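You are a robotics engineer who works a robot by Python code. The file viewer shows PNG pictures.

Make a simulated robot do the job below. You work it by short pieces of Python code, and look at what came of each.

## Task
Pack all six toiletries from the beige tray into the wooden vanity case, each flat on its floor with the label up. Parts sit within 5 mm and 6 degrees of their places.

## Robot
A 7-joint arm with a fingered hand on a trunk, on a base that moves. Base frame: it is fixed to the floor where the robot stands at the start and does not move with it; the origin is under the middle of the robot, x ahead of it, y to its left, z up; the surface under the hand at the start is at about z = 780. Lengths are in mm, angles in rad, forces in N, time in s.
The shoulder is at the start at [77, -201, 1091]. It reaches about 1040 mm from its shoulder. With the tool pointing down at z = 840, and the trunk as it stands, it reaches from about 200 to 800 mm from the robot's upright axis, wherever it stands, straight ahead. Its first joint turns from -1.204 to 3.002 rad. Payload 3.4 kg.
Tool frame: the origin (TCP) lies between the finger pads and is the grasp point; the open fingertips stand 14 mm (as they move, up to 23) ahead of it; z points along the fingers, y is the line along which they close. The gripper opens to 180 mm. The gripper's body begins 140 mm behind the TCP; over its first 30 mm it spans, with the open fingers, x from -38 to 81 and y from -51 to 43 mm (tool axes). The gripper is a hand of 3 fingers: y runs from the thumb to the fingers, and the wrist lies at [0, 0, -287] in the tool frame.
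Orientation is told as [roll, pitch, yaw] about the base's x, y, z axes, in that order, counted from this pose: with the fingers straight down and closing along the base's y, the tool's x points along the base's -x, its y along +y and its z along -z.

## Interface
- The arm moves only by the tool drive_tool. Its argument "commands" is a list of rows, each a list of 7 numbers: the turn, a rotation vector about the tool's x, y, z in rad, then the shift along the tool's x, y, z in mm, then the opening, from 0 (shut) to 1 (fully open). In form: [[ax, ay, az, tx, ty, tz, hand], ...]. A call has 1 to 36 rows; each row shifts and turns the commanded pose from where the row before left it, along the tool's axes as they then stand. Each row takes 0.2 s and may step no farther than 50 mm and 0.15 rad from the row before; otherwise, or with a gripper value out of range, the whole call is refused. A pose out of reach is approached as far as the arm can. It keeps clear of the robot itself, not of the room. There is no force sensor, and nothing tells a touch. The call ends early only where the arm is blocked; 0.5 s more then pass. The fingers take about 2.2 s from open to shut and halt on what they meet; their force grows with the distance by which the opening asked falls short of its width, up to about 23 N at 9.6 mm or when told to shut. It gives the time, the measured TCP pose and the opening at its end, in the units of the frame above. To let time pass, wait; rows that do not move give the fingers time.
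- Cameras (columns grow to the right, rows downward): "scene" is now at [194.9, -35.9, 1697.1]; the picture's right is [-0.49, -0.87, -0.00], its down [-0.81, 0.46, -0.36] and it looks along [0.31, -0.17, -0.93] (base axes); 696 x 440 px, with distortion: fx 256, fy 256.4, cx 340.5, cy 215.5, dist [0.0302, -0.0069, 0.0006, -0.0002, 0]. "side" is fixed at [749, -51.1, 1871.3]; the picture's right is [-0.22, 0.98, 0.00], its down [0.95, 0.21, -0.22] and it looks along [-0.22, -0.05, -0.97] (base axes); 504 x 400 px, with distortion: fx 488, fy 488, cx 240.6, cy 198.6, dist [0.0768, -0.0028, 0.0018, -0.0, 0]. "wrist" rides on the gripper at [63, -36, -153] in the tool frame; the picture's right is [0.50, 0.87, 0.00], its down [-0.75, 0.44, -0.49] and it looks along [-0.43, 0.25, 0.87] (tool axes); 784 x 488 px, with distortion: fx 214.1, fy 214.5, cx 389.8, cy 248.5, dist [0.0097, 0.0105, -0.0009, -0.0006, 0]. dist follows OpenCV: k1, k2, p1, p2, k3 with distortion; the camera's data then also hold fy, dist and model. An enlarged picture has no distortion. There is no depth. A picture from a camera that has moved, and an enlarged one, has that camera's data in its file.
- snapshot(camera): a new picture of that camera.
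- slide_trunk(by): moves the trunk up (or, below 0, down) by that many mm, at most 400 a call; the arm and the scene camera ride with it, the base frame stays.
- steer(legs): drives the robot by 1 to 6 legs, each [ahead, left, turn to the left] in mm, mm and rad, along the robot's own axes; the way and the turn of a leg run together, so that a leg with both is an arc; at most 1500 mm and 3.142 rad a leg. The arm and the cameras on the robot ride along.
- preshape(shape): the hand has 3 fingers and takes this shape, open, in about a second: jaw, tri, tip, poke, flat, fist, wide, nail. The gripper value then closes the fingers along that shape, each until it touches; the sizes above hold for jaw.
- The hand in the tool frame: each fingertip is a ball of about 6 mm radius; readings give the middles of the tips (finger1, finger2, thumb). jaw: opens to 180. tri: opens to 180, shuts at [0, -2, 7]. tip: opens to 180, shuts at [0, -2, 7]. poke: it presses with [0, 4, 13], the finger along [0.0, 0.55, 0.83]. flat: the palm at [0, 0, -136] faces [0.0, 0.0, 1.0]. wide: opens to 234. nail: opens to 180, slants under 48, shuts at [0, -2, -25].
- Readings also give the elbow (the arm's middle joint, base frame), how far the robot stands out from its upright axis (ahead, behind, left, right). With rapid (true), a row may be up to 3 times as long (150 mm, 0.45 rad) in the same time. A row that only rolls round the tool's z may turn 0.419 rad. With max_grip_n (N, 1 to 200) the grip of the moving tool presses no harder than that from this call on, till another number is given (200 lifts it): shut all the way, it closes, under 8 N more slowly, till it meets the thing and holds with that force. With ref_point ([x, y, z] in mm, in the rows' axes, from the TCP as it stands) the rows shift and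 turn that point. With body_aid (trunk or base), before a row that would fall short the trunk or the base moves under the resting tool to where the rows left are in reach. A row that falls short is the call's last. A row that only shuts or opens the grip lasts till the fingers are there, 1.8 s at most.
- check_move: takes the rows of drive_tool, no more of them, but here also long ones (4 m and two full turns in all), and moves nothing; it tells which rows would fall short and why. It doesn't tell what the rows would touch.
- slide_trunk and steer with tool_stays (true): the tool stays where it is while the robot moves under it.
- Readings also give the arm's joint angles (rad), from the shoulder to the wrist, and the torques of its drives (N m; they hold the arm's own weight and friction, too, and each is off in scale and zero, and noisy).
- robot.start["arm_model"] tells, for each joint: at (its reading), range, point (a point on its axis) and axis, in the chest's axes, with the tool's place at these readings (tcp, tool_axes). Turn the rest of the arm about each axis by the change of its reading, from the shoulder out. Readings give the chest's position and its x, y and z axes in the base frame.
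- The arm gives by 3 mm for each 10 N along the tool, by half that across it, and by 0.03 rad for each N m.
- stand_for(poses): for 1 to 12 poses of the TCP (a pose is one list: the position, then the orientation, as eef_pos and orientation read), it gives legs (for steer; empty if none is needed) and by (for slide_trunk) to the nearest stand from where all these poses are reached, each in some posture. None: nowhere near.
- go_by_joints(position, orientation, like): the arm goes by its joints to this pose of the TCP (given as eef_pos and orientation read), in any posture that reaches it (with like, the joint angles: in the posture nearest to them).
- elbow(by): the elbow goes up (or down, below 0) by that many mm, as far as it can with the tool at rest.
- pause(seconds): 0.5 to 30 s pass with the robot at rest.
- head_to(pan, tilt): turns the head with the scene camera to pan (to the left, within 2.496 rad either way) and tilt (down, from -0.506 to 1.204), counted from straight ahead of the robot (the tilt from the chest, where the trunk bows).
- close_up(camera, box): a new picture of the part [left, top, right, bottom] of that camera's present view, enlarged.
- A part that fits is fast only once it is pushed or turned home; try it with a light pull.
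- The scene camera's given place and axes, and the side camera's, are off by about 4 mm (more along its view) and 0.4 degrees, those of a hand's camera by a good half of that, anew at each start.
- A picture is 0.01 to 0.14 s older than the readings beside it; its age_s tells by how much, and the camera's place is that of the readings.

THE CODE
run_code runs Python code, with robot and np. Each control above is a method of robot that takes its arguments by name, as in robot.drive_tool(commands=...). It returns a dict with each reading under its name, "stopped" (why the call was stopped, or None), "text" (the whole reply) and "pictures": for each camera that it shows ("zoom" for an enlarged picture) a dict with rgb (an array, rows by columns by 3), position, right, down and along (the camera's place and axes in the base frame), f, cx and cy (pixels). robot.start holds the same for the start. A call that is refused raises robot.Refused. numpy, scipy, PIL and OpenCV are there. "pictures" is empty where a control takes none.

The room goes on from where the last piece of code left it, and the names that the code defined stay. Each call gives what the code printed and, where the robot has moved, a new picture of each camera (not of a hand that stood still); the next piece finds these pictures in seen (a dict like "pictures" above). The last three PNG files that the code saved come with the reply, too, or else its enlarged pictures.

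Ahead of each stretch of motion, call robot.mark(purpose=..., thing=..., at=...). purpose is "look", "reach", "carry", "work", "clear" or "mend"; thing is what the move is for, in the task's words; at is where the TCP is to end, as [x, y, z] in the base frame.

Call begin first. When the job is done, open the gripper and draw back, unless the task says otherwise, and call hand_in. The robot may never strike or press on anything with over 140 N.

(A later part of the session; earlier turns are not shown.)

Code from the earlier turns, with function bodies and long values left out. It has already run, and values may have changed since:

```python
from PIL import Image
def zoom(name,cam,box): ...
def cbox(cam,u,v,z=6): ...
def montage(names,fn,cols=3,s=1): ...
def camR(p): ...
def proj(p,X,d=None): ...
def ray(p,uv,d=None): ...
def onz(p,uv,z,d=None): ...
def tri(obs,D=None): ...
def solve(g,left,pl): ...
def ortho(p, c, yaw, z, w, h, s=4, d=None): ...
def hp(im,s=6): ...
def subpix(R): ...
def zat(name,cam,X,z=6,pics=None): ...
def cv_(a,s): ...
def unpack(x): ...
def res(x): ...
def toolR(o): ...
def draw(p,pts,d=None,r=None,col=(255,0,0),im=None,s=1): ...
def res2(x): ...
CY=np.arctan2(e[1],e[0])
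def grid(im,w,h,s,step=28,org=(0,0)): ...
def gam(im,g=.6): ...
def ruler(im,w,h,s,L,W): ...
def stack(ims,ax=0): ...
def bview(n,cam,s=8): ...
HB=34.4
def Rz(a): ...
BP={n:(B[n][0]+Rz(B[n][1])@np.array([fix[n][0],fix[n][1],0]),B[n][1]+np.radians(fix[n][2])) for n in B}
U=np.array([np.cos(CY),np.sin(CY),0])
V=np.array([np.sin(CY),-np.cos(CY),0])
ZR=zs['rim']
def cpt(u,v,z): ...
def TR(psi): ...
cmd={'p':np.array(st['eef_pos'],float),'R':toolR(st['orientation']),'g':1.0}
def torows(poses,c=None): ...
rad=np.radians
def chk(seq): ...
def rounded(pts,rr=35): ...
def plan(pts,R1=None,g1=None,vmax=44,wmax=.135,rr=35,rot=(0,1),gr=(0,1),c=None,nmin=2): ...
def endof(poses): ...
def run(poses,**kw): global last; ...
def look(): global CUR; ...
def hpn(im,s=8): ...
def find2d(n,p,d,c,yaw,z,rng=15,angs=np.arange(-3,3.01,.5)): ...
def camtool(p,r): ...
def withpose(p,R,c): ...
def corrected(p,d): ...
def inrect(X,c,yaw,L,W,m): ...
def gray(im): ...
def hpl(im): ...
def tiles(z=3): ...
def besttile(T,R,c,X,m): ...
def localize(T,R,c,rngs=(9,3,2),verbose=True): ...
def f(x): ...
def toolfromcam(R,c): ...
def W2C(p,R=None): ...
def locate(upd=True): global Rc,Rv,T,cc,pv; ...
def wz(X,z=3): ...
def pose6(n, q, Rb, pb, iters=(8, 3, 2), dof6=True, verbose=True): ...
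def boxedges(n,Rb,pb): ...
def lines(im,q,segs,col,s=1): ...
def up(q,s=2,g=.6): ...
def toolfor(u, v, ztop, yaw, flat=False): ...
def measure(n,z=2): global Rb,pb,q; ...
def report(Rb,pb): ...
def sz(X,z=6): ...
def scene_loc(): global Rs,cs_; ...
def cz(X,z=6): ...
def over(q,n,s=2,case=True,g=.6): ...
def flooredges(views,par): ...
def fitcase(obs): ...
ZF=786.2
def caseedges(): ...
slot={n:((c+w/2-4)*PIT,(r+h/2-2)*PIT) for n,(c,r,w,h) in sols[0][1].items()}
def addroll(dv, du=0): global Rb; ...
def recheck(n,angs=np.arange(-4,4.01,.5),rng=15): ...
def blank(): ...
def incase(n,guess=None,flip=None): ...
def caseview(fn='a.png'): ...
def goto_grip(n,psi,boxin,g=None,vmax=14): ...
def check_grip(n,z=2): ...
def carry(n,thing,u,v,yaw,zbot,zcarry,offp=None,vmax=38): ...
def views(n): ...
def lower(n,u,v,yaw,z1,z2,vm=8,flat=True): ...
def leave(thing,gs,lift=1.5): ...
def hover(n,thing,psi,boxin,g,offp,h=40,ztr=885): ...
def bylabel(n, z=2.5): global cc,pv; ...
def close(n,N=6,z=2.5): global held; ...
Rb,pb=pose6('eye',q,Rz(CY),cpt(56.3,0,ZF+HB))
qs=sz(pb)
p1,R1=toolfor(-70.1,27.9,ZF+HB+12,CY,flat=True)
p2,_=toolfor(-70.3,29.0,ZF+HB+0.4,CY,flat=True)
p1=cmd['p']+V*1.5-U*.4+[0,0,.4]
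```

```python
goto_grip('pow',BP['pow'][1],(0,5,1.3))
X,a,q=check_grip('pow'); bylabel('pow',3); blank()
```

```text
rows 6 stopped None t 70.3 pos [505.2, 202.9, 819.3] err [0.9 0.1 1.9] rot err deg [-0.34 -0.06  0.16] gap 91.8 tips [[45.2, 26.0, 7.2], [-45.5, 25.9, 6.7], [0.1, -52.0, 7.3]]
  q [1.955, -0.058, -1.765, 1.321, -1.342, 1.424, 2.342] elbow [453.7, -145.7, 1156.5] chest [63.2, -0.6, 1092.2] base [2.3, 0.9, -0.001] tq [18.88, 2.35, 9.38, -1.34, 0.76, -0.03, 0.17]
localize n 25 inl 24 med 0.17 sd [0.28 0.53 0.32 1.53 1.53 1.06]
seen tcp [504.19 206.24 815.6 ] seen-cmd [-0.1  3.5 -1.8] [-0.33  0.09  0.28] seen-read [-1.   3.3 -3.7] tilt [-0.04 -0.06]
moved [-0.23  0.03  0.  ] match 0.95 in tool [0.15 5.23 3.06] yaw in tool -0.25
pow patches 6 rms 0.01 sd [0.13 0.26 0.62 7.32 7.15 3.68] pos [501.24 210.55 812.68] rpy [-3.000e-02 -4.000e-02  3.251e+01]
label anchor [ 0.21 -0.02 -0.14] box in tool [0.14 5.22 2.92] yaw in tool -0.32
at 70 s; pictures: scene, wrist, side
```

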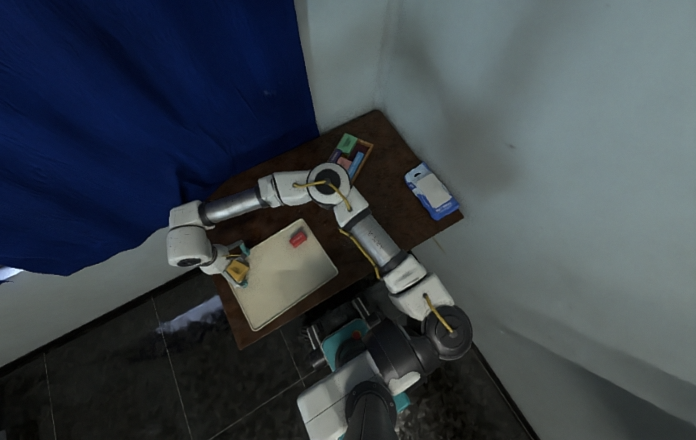

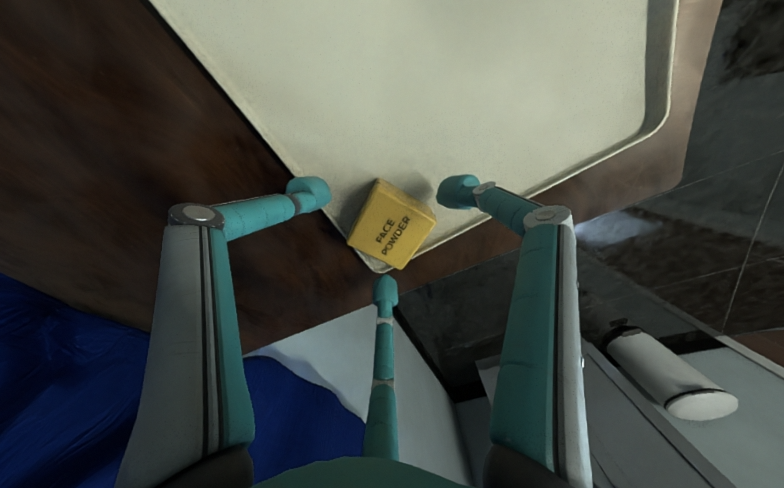

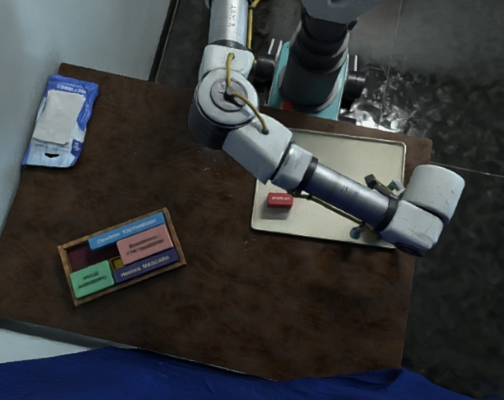

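```python
p1=cmd['p']+[0,0,-1.5]; R0=cmd['R'].copy()
run([(p1,R0,.47),(p1,R0,0.),(p1,R0,0.)],max_grip_n=6)
locate(False); held={'R':Rv.T@Rz(BP['pow'][1]),'p':Rv.T@(BP['pow'][0]-pv)}; measure('pow',3)
Image.fromarray(over(q,'pow',2,False,.7)).save('a.png')
```

```text
rows 3 stopped None t 73.2 pos [505.2, 201.8, 816.6] err [ 0.9 -1.   0.7] rot err deg [-0.34 -0.06  0.16] gap 44.9 tips [[32.4, 17.6, 7.1], [-30.9, 17.7, 7.1], [0.4, -17.6, 5.9]]
  q [1.953, -0.058, -1.768, 1.323, -1.344, 1.421, 2.344] elbow [458.1, -148.3, 1155.8] chest [63.2, -0.8, 1092.2] base [2.3, 0.9, -0.001] tq [18.4, 1.01, 9.78, -1.82, 1.0, -0.38, 0.24]
localize n 19 inl 19 med 0.09 sd [0.33 0.64 0.38 2.   1.72 1.24]
seen tcp [504.44 205.87 813.69] seen-cmd [ 0.1  3.1 -2.2] [-0.46  0.17  0.2 ] seen-read [-0.8  4.1 -2.9] tilt [-0.12 -0.19]
pow patches 6 rms 0.03 sd [0.12 0.3  0.63 8.65 7.11 3.98] pos [496.99 217.72 812.98] rpy [-2.600e-01  2.000e-02  3.132e+01]
in tool [-0.14 14.    0.69] change [-0.14  8.47 -0.46] [0.25 0.03 1.34]
top u,v 566.09 139.33  bottom u,v 565.94 139.31  bottom above floor -7.62 yaw -2.17
at 73 s; pictures: scene, wrist, side, a.png
```

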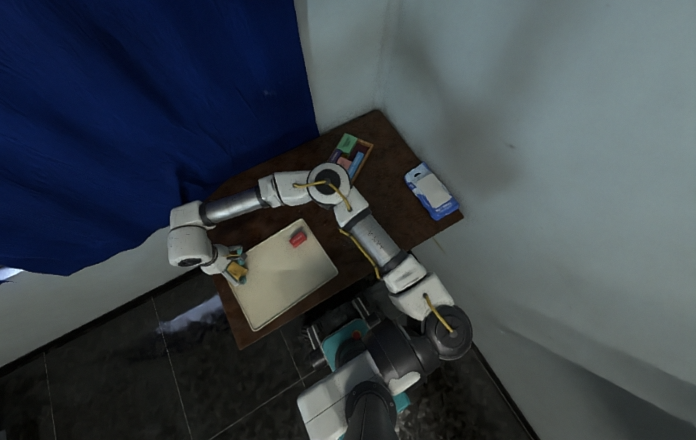

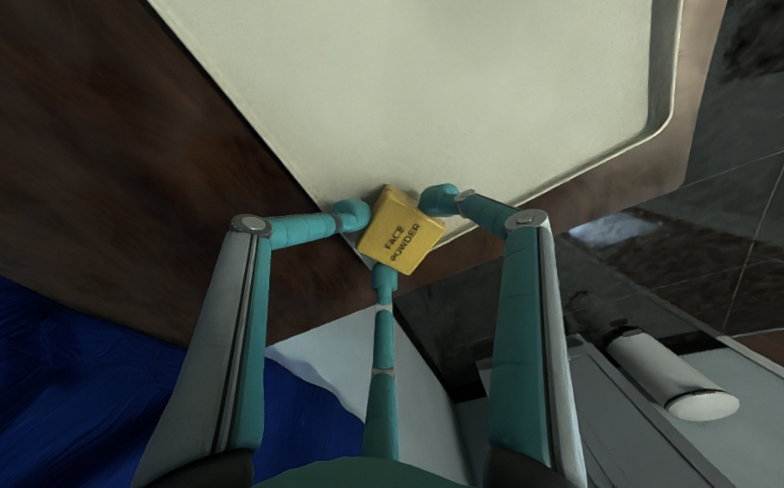

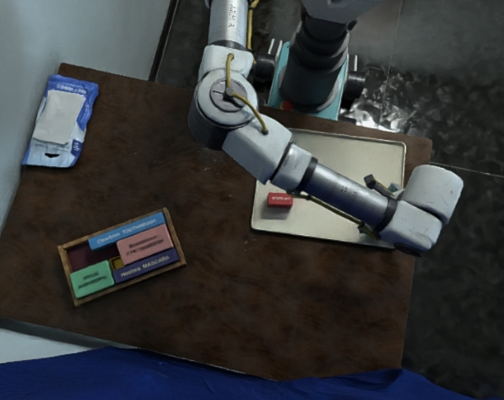

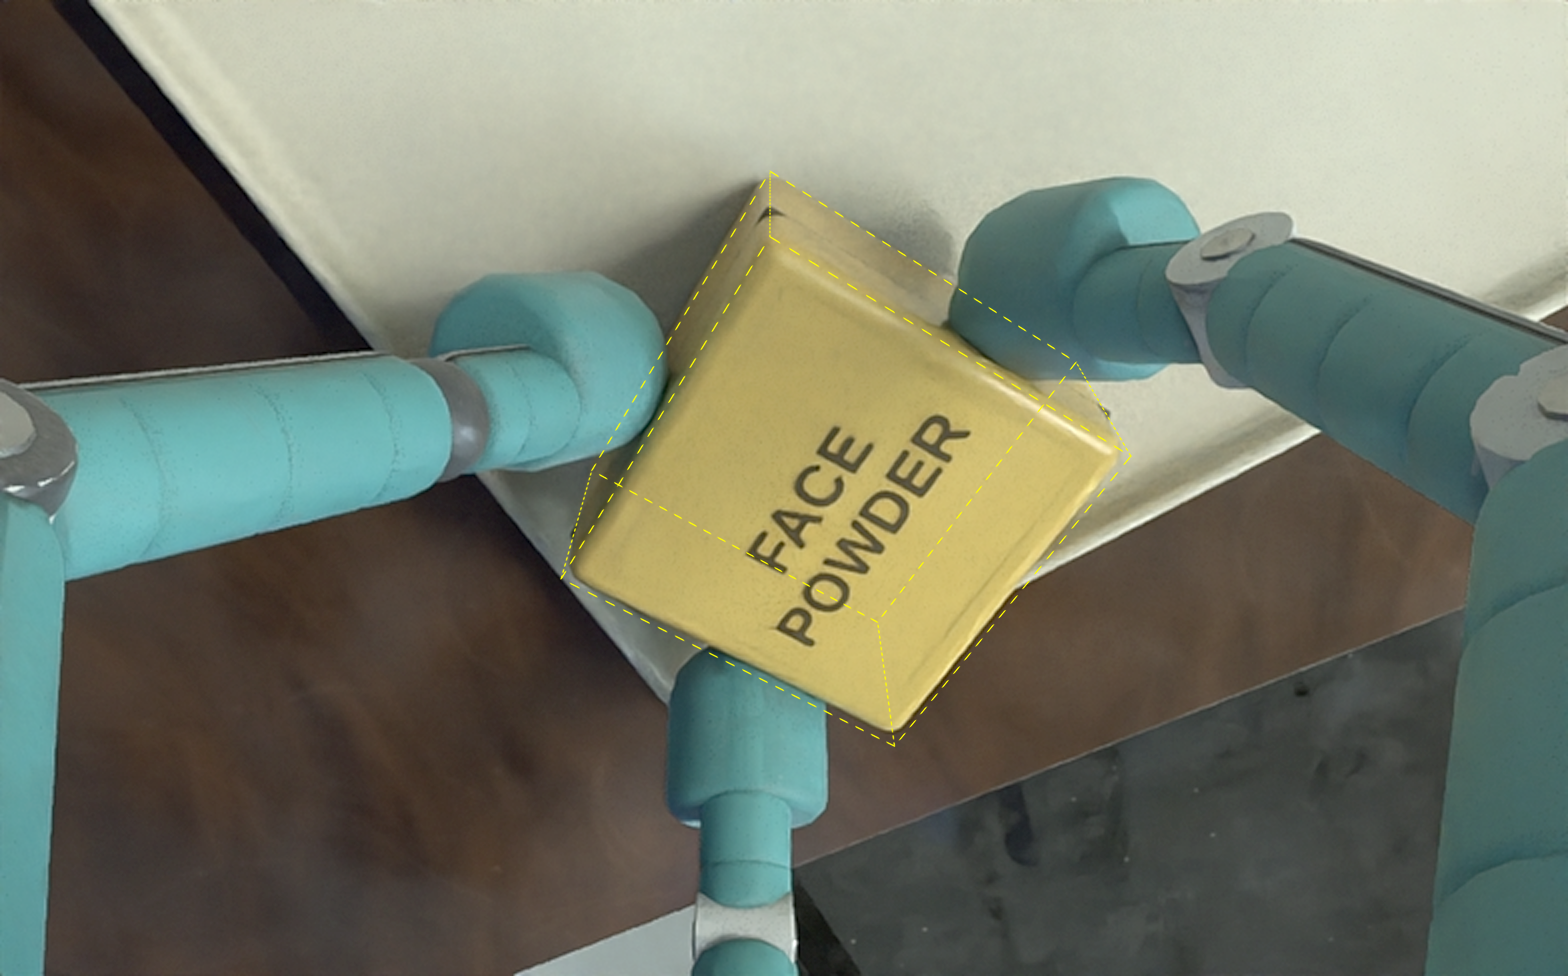

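```python
robot.mark(purpose='carry',thing='face powder',at=[float(a) for a in cpt(*slot['pow'],838)])
p0=cmd['p'].copy(); R0=cmd['R'].copy()
run([(p0+[0,0,2],R0,.115),(p0+[0,0,8],R0,.115),(p0+[0,0,18],R0,.115)])
locate(); measure('pow',3)
Image.fromarray(over(q,'pow',2,False,.7)).save('a.png')
```

```text
rows 3 stopped None t 74.5 pos [505.4, 202.7, 835.0] err [ 1.1 -0.1  1.1] rot err deg [-0.34 -0.06  0.16] gap 44.2 tips [[32.3, 18.6, 6.8], [-30.9, 17.7, 7.1], [-0.7, -16.9, 5.9]]
  q [1.974, -0.056, -1.751, 1.319, -1.326, 1.443, 2.339] elbow [453.5, -146.9, 1163.6] chest [63.2, -0.7, 1092.2] base [2.3, 0.9, -0.001] tq [19.18, 1.68, 9.86, -1.79, 1.03, 0.18, 0.19]
localize n 26 inl 25 med 0.1 sd [0.19 0.48 0.26 1.37 1.02 0.76]
seen tcp [504.35 206.16 830.77] seen-cmd [ 0.   3.4 -3.1] [-0.35  0.08  0.27] seen-read [-1.   3.5 -4.2] tilt [-0.04 -0.08]
pow patches 6 rms 0.03 sd [0.12 0.3  0.62 8.45 7.07 4.07] pos [496.64 218.6  829.91] rpy [-0.45 -0.14 31.65]
in tool [-0.26 14.64  0.85] change [-0.12  0.64  0.15] [ 0.24 -0.02 -0.26]
top u,v 567.02 139.53  bottom u,v 566.74 139.60  bottom above floor 9.31 yaw -1.85
at 74 s; pictures: scene, wrist, side, a.png
```

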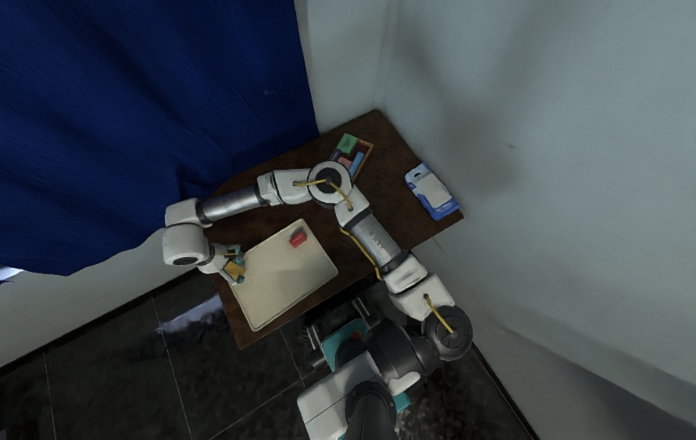

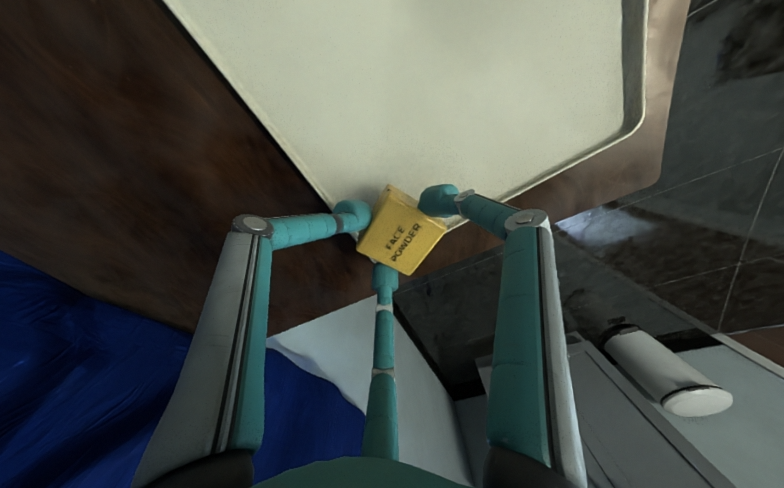

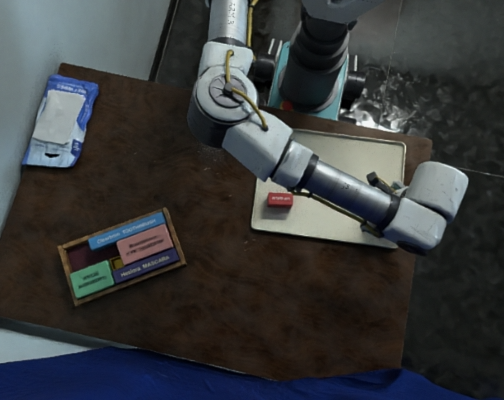

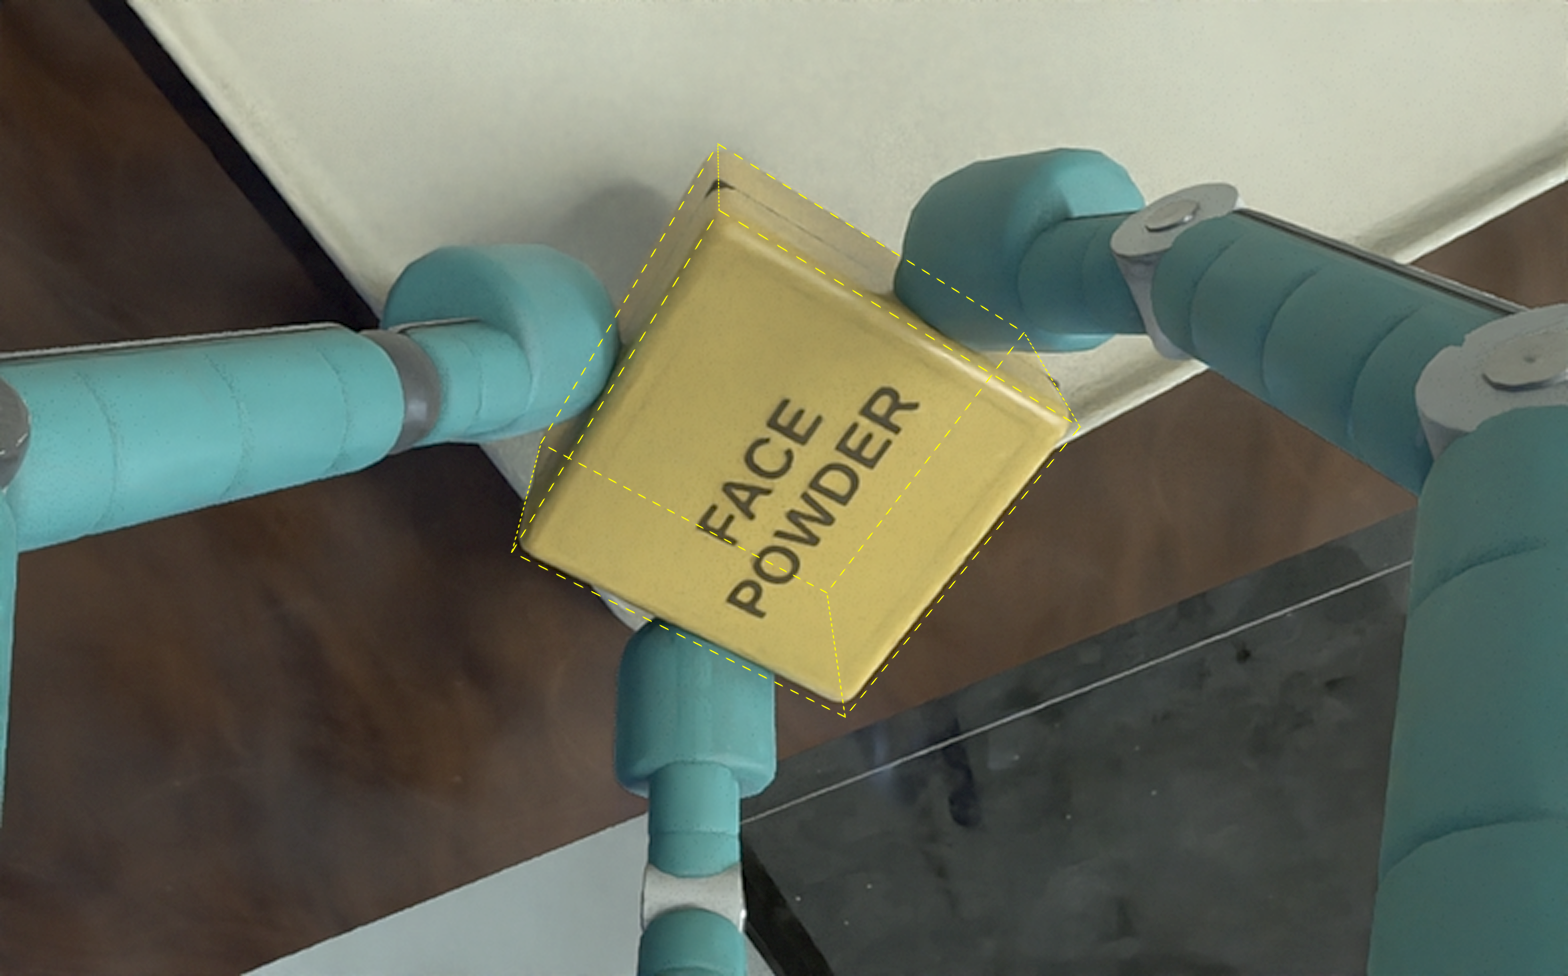

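```python
carry('pow','face powder',-84.2,-27.5,CY-np.pi/2,ZF+HB+5,846,offp=[3.2,-1.5,-1.5],vmax=38)
views('pow')
```

```text
rows 22 stopped None t 79.6 pos [722.7, -428.1, 864.6] err [ 1.  -0.8  2.3] rot err deg [-0.19 -0.31  0.11] gap 42.5 tips [[32.3, 18.6, 6.8], [-30.9, 17.7, 7.1], [0.3, -16.8, 7.2]]
  q [1.955, 0.812, -1.772, 0.827, -1.44, 1.602, 0.969] elbow [362.7, -457.8, 1139.4] chest [62.5, -5.3, 1094.6] base [2.3, 0.9, -0.001] tq [19.47, -3.01, 8.57, -0.74, 1.07, 0.15, 0.2]
localize n 78 inl 74 med 0.15 sd [0.12 0.13 0.09 0.45 0.34 0.22]
seen tcp [ 724.13 -429.3   861.41] seen-cmd [ 2.5 -2.  -0.9] [-0.26 -0.3   0.06] seen-read [ 1.4 -1.2 -3.2] tilt [ 0.4  -0.06]
pow patches 6 rms 0.02 sd [0.11 0.3  0.61 7.3  7.07 3.91] pos [ 716.25 -417.12  860.28] rpy [-0.64 -0.45 34.02]
in tool [-0.45 14.5   1.06] change [-0.2  -0.14  0.21] [-0.04  0.05 -0.47]
top u,v -84.32 -28.19  bottom u,v -84.70 -27.92  bottom above floor 39.68 yaw 0.52
localize n 248 inl 242 med 0.17 sd [0.32 0.27 0.21 0.32 0.29 0.07]
at 80 s; pictures: scene, wrist, side, a.png, b.png, c.png
```

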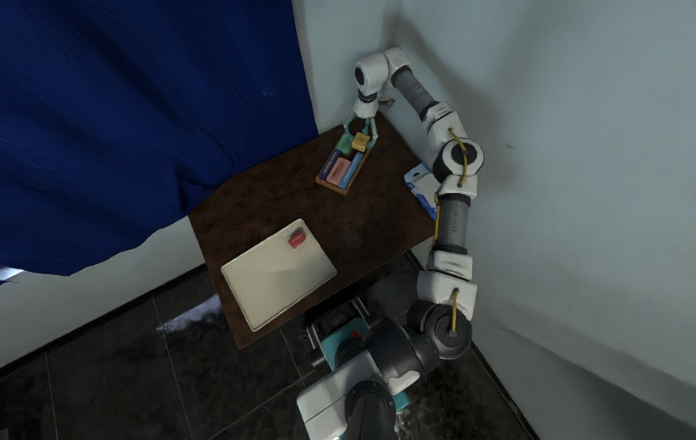

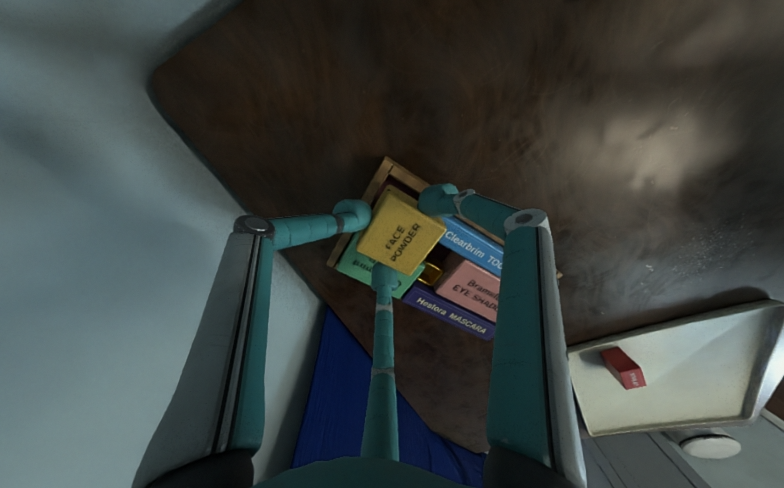

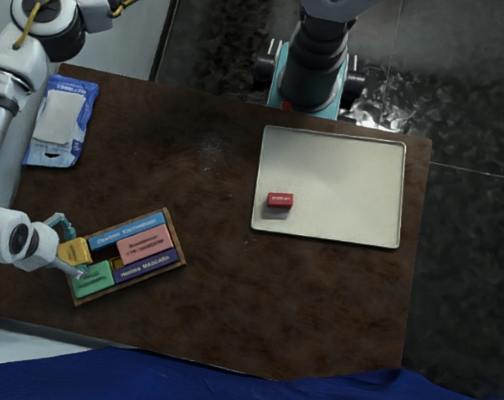

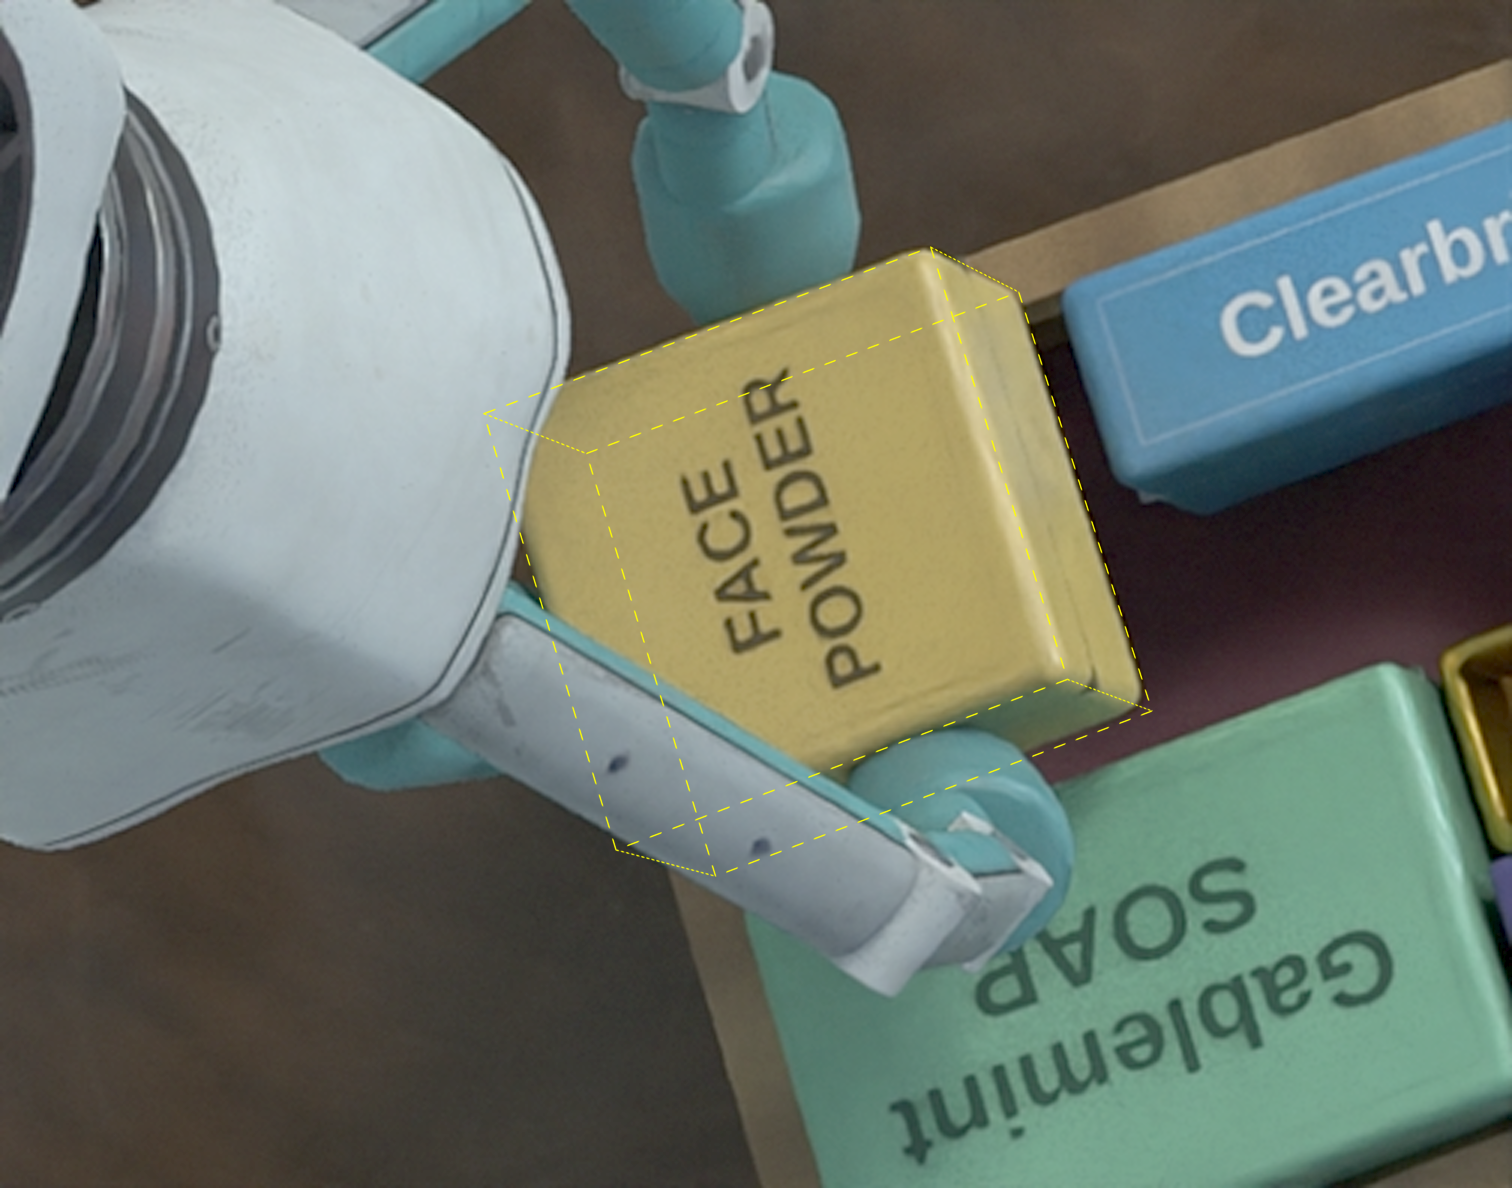

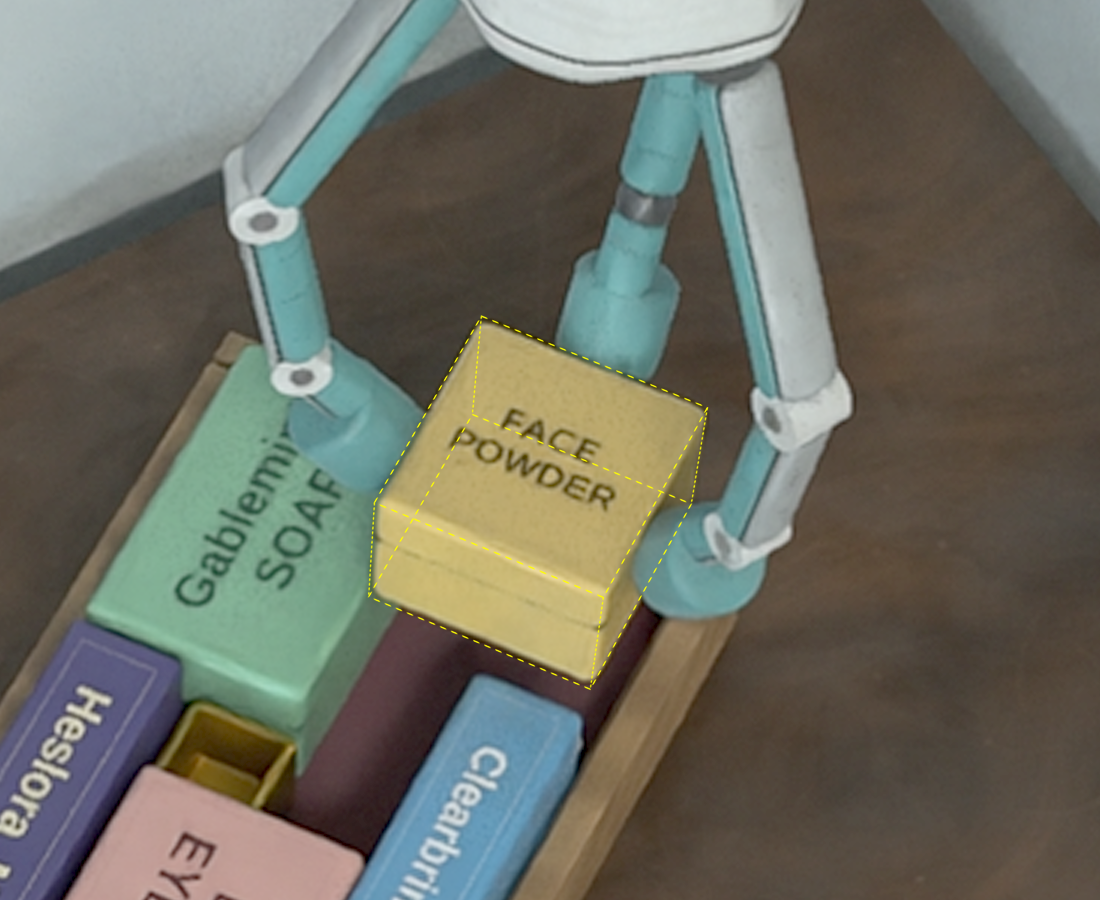

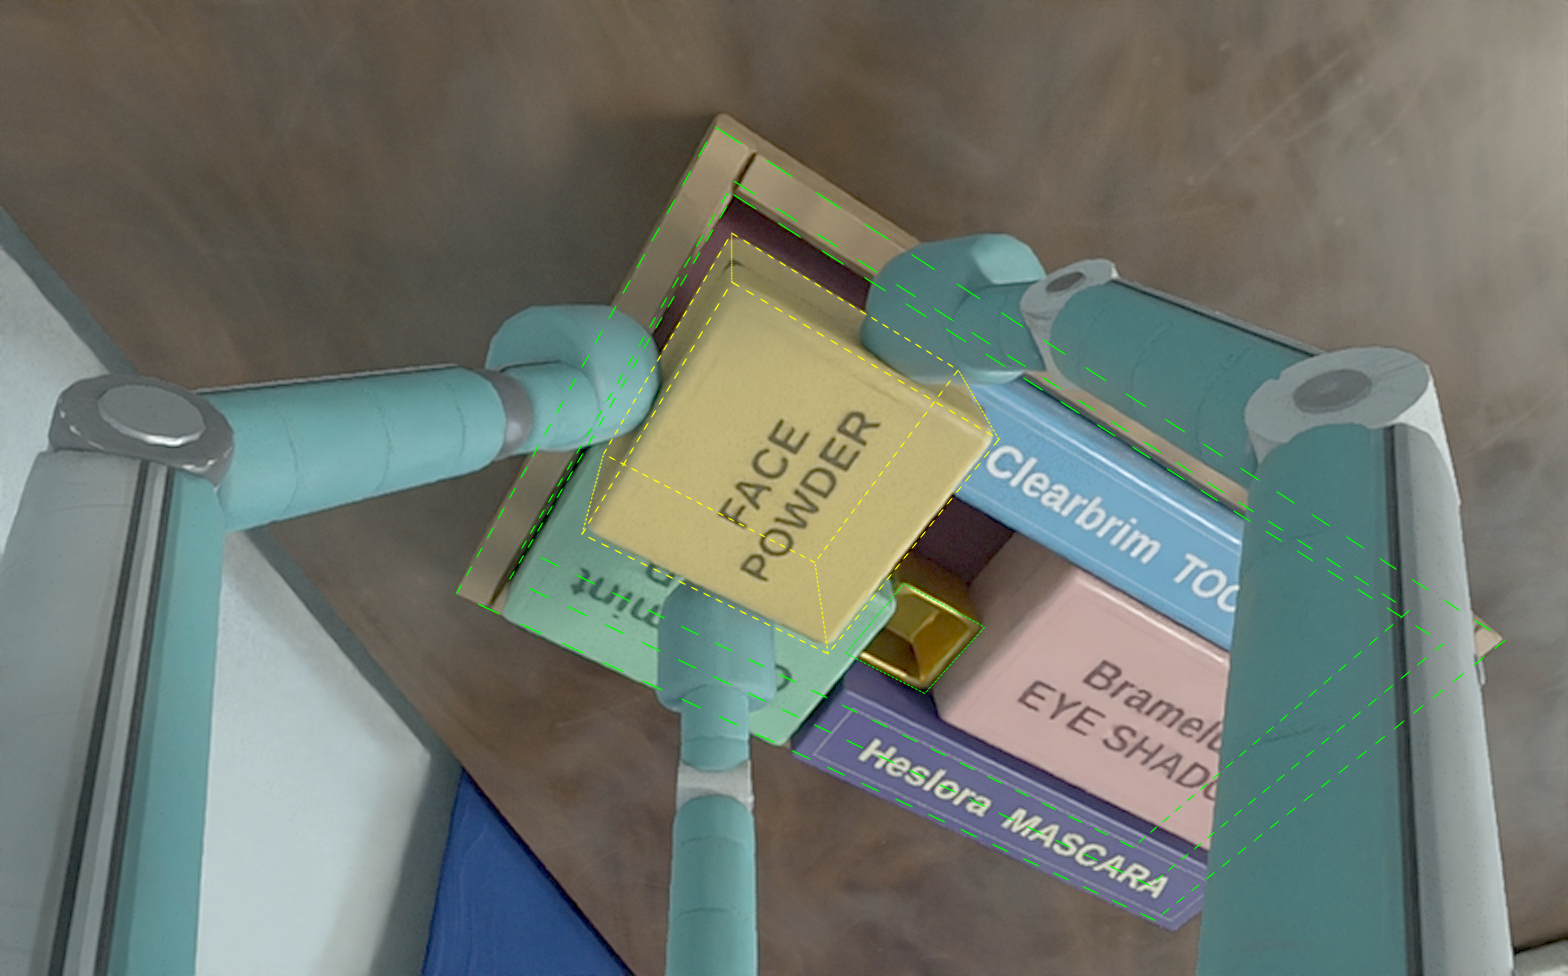

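```python
p1,R1=toolfor(-84.3,-27.7,ZR+HB+4,CY-np.pi/2,flat=True); p2,_=toolfor(-84.9,-27.9,ZF+HB+14.9-held['p'][2],CY-np.pi/2,flat=True)
r=run(plan([p1,p2],R1,None,vmax=6,rr=4,rot=(0,.3))); locate(); measure('pow',3)
Image.fromarray(over(q,'pow',2,True,.6)).save('a.png')
Image.fromarray(over(sz(pb),'pow',2,False)).save('b.png')
```

```text
rows 8 stopped None t 81.3 pos [725.3, -428.2, 839.4] err [ 3.2 -0.5  3.1] rot err deg [ 0.01 -0.23 -0.05] gap 42.5 tips [[32.3, 18.6, 6.8], [-30.8, 17.5, 6.9], [0.3, -16.8, 7.2]]
  q [1.909, 0.803, -1.768, 0.801, -1.429, 1.578, 0.967] elbow [369.1, -456.2, 1127.8] chest [62.4, -5.3, 1094.6] base [2.3, 0.9, -0.001] tq [18.91, -2.11, 7.59, -0.82, 0.81, -0.16, 0.21]
localize n 61 inl 54 med 0.15 sd [0.12 0.15 0.1  0.59 0.4  0.27]
seen tcp [ 724.99 -429.23  835.95] seen-cmd [ 2.9 -1.5 -0.4] [ 0.04 -0.14 -0.19] seen-read [-0.3 -1.  -3.5] tilt [-0.49  0.52]
pow patches 6 rms 0.03 sd [0.11 0.32 0.63 7.27 7.07 3.93] pos [ 717.51 -416.87  835.42] rpy [3.300e-01 1.000e-02 3.246e+01]
in tool [-0.7  14.42  0.71] change [-0.25 -0.07 -0.35] [0.   0.03 0.8 ]
top u,v -84.81 -27.00  bottom u,v -84.61 -27.00  bottom above floor 14.82 yaw -1.04
at 81 s; pictures: scene, wrist, side, a.png, b.png
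```

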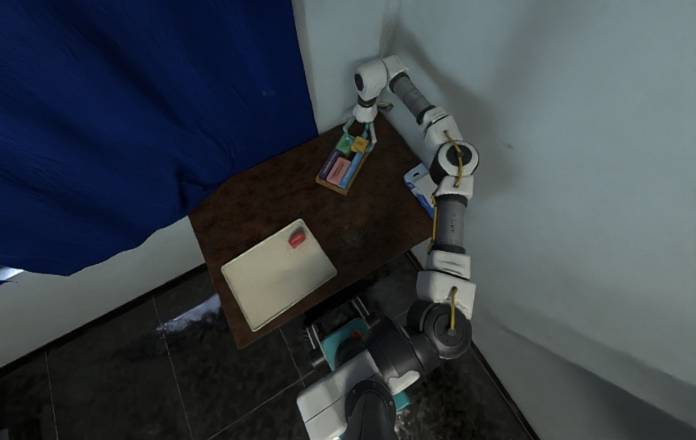

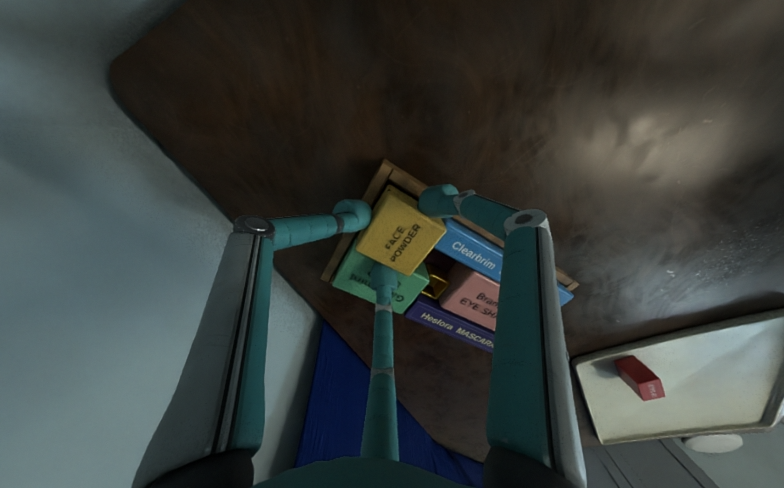

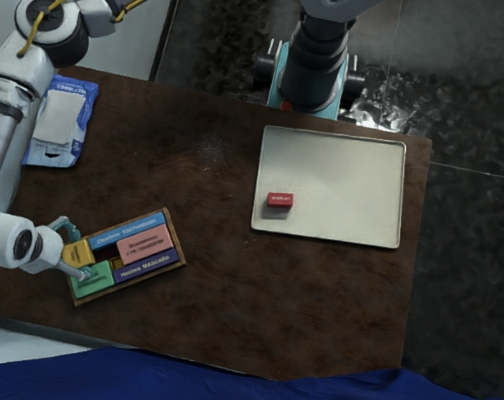

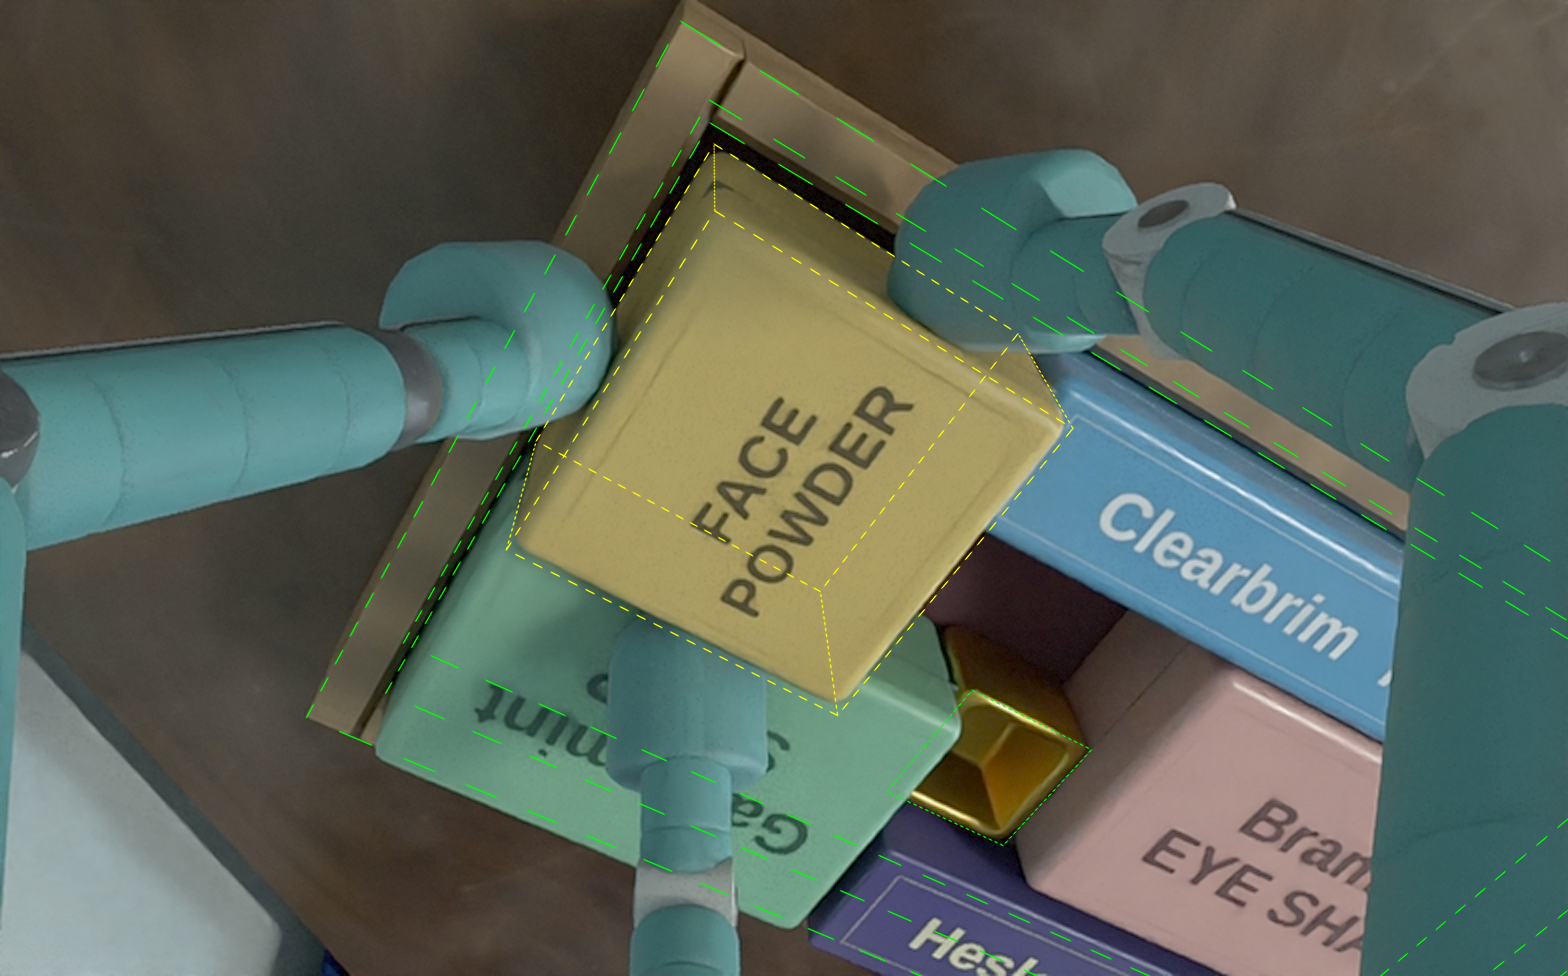

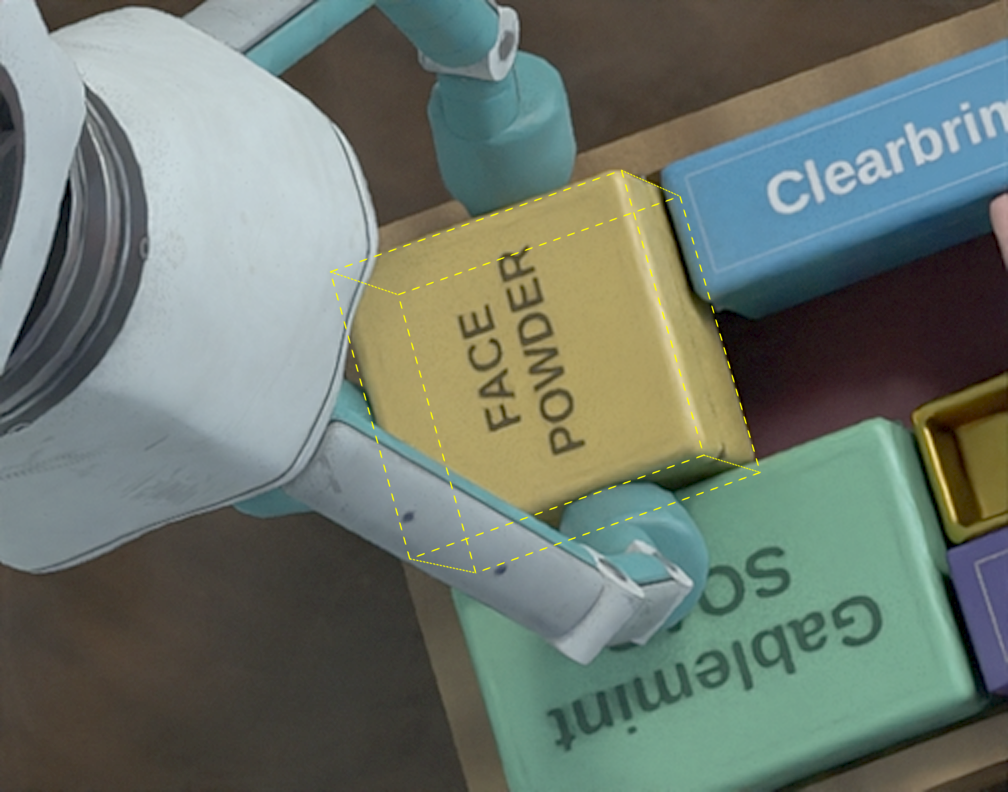

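```python
robot.mark(purpose='clear',thing='face powder',at=[float(a) for a in cmd['p']+[0,0,45]])
p1,R1=toolfor(-85.0,-27.7,pb[2]-0.3,CY-np.pi/2-rad(.2),flat=True)
run([(p1,R1,.2),(p1,R1,.36),(p1,R1,.43)])
locate()
q=wz(cpt(-84.5,-28,ZF+HB),3); Rb,pb=pose6('pow',q,Rz(CY-np.pi/2),cpt(-84.5,-28,ZF+HB)); report(Rb,pb)
Image.fromarray(over(q,'pow',2,True,.6)).save('a.png')
X,a,mx=recheck('lip')
```

```text
rows 3 stopped None t 84.5 pos [725.8, -427.8, 839.5] err [4.  0.4 3.4] rot err deg [ 0.14 -0.43  0.08] gap 80.8 tips [[39.5, 23.4, 6.7], [-46.1, 25.7, 6.5], [0.0, -45.2, 7.0]]
  q [1.909, 0.806, -1.768, 0.812, -1.435, 1.569, 0.955] elbow [362.6, -457.7, 1129.6] chest [62.0, -4.7, 1094.1] base [2.3, 0.9, -0.001] tq [18.04, -0.81, 6.19, -0.63, 0.15, 0.29, 0.2]
localize n 58 inl 51 med 0.17 sd [0.13 0.15 0.1  0.59 0.41 0.28]
seen tcp [ 725.49 -428.77  836.  ] seen-cmd [ 3.6 -0.6 -0.1] [ 0.13 -0.42 -0.  ] seen-read [-0.3 -1.  -3.5] tilt [-0.03  0.33]
pow patches 6 rms 0.03 sd [0.1  0.3  0.66 7.36 7.17 3.8 ] pos [ 716.06 -417.15  820.16] rpy [-2.000e-02  3.000e-02  3.463e+01]
top u,v -84.24 -28.37  bottom u,v -84.25 -28.38  bottom above floor -0.44 yaw 1.13
recheck lip 0.99 [-0.  0.  0.] 0.01
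at 85 s; pictures: scene, wrist, side, a.png
```

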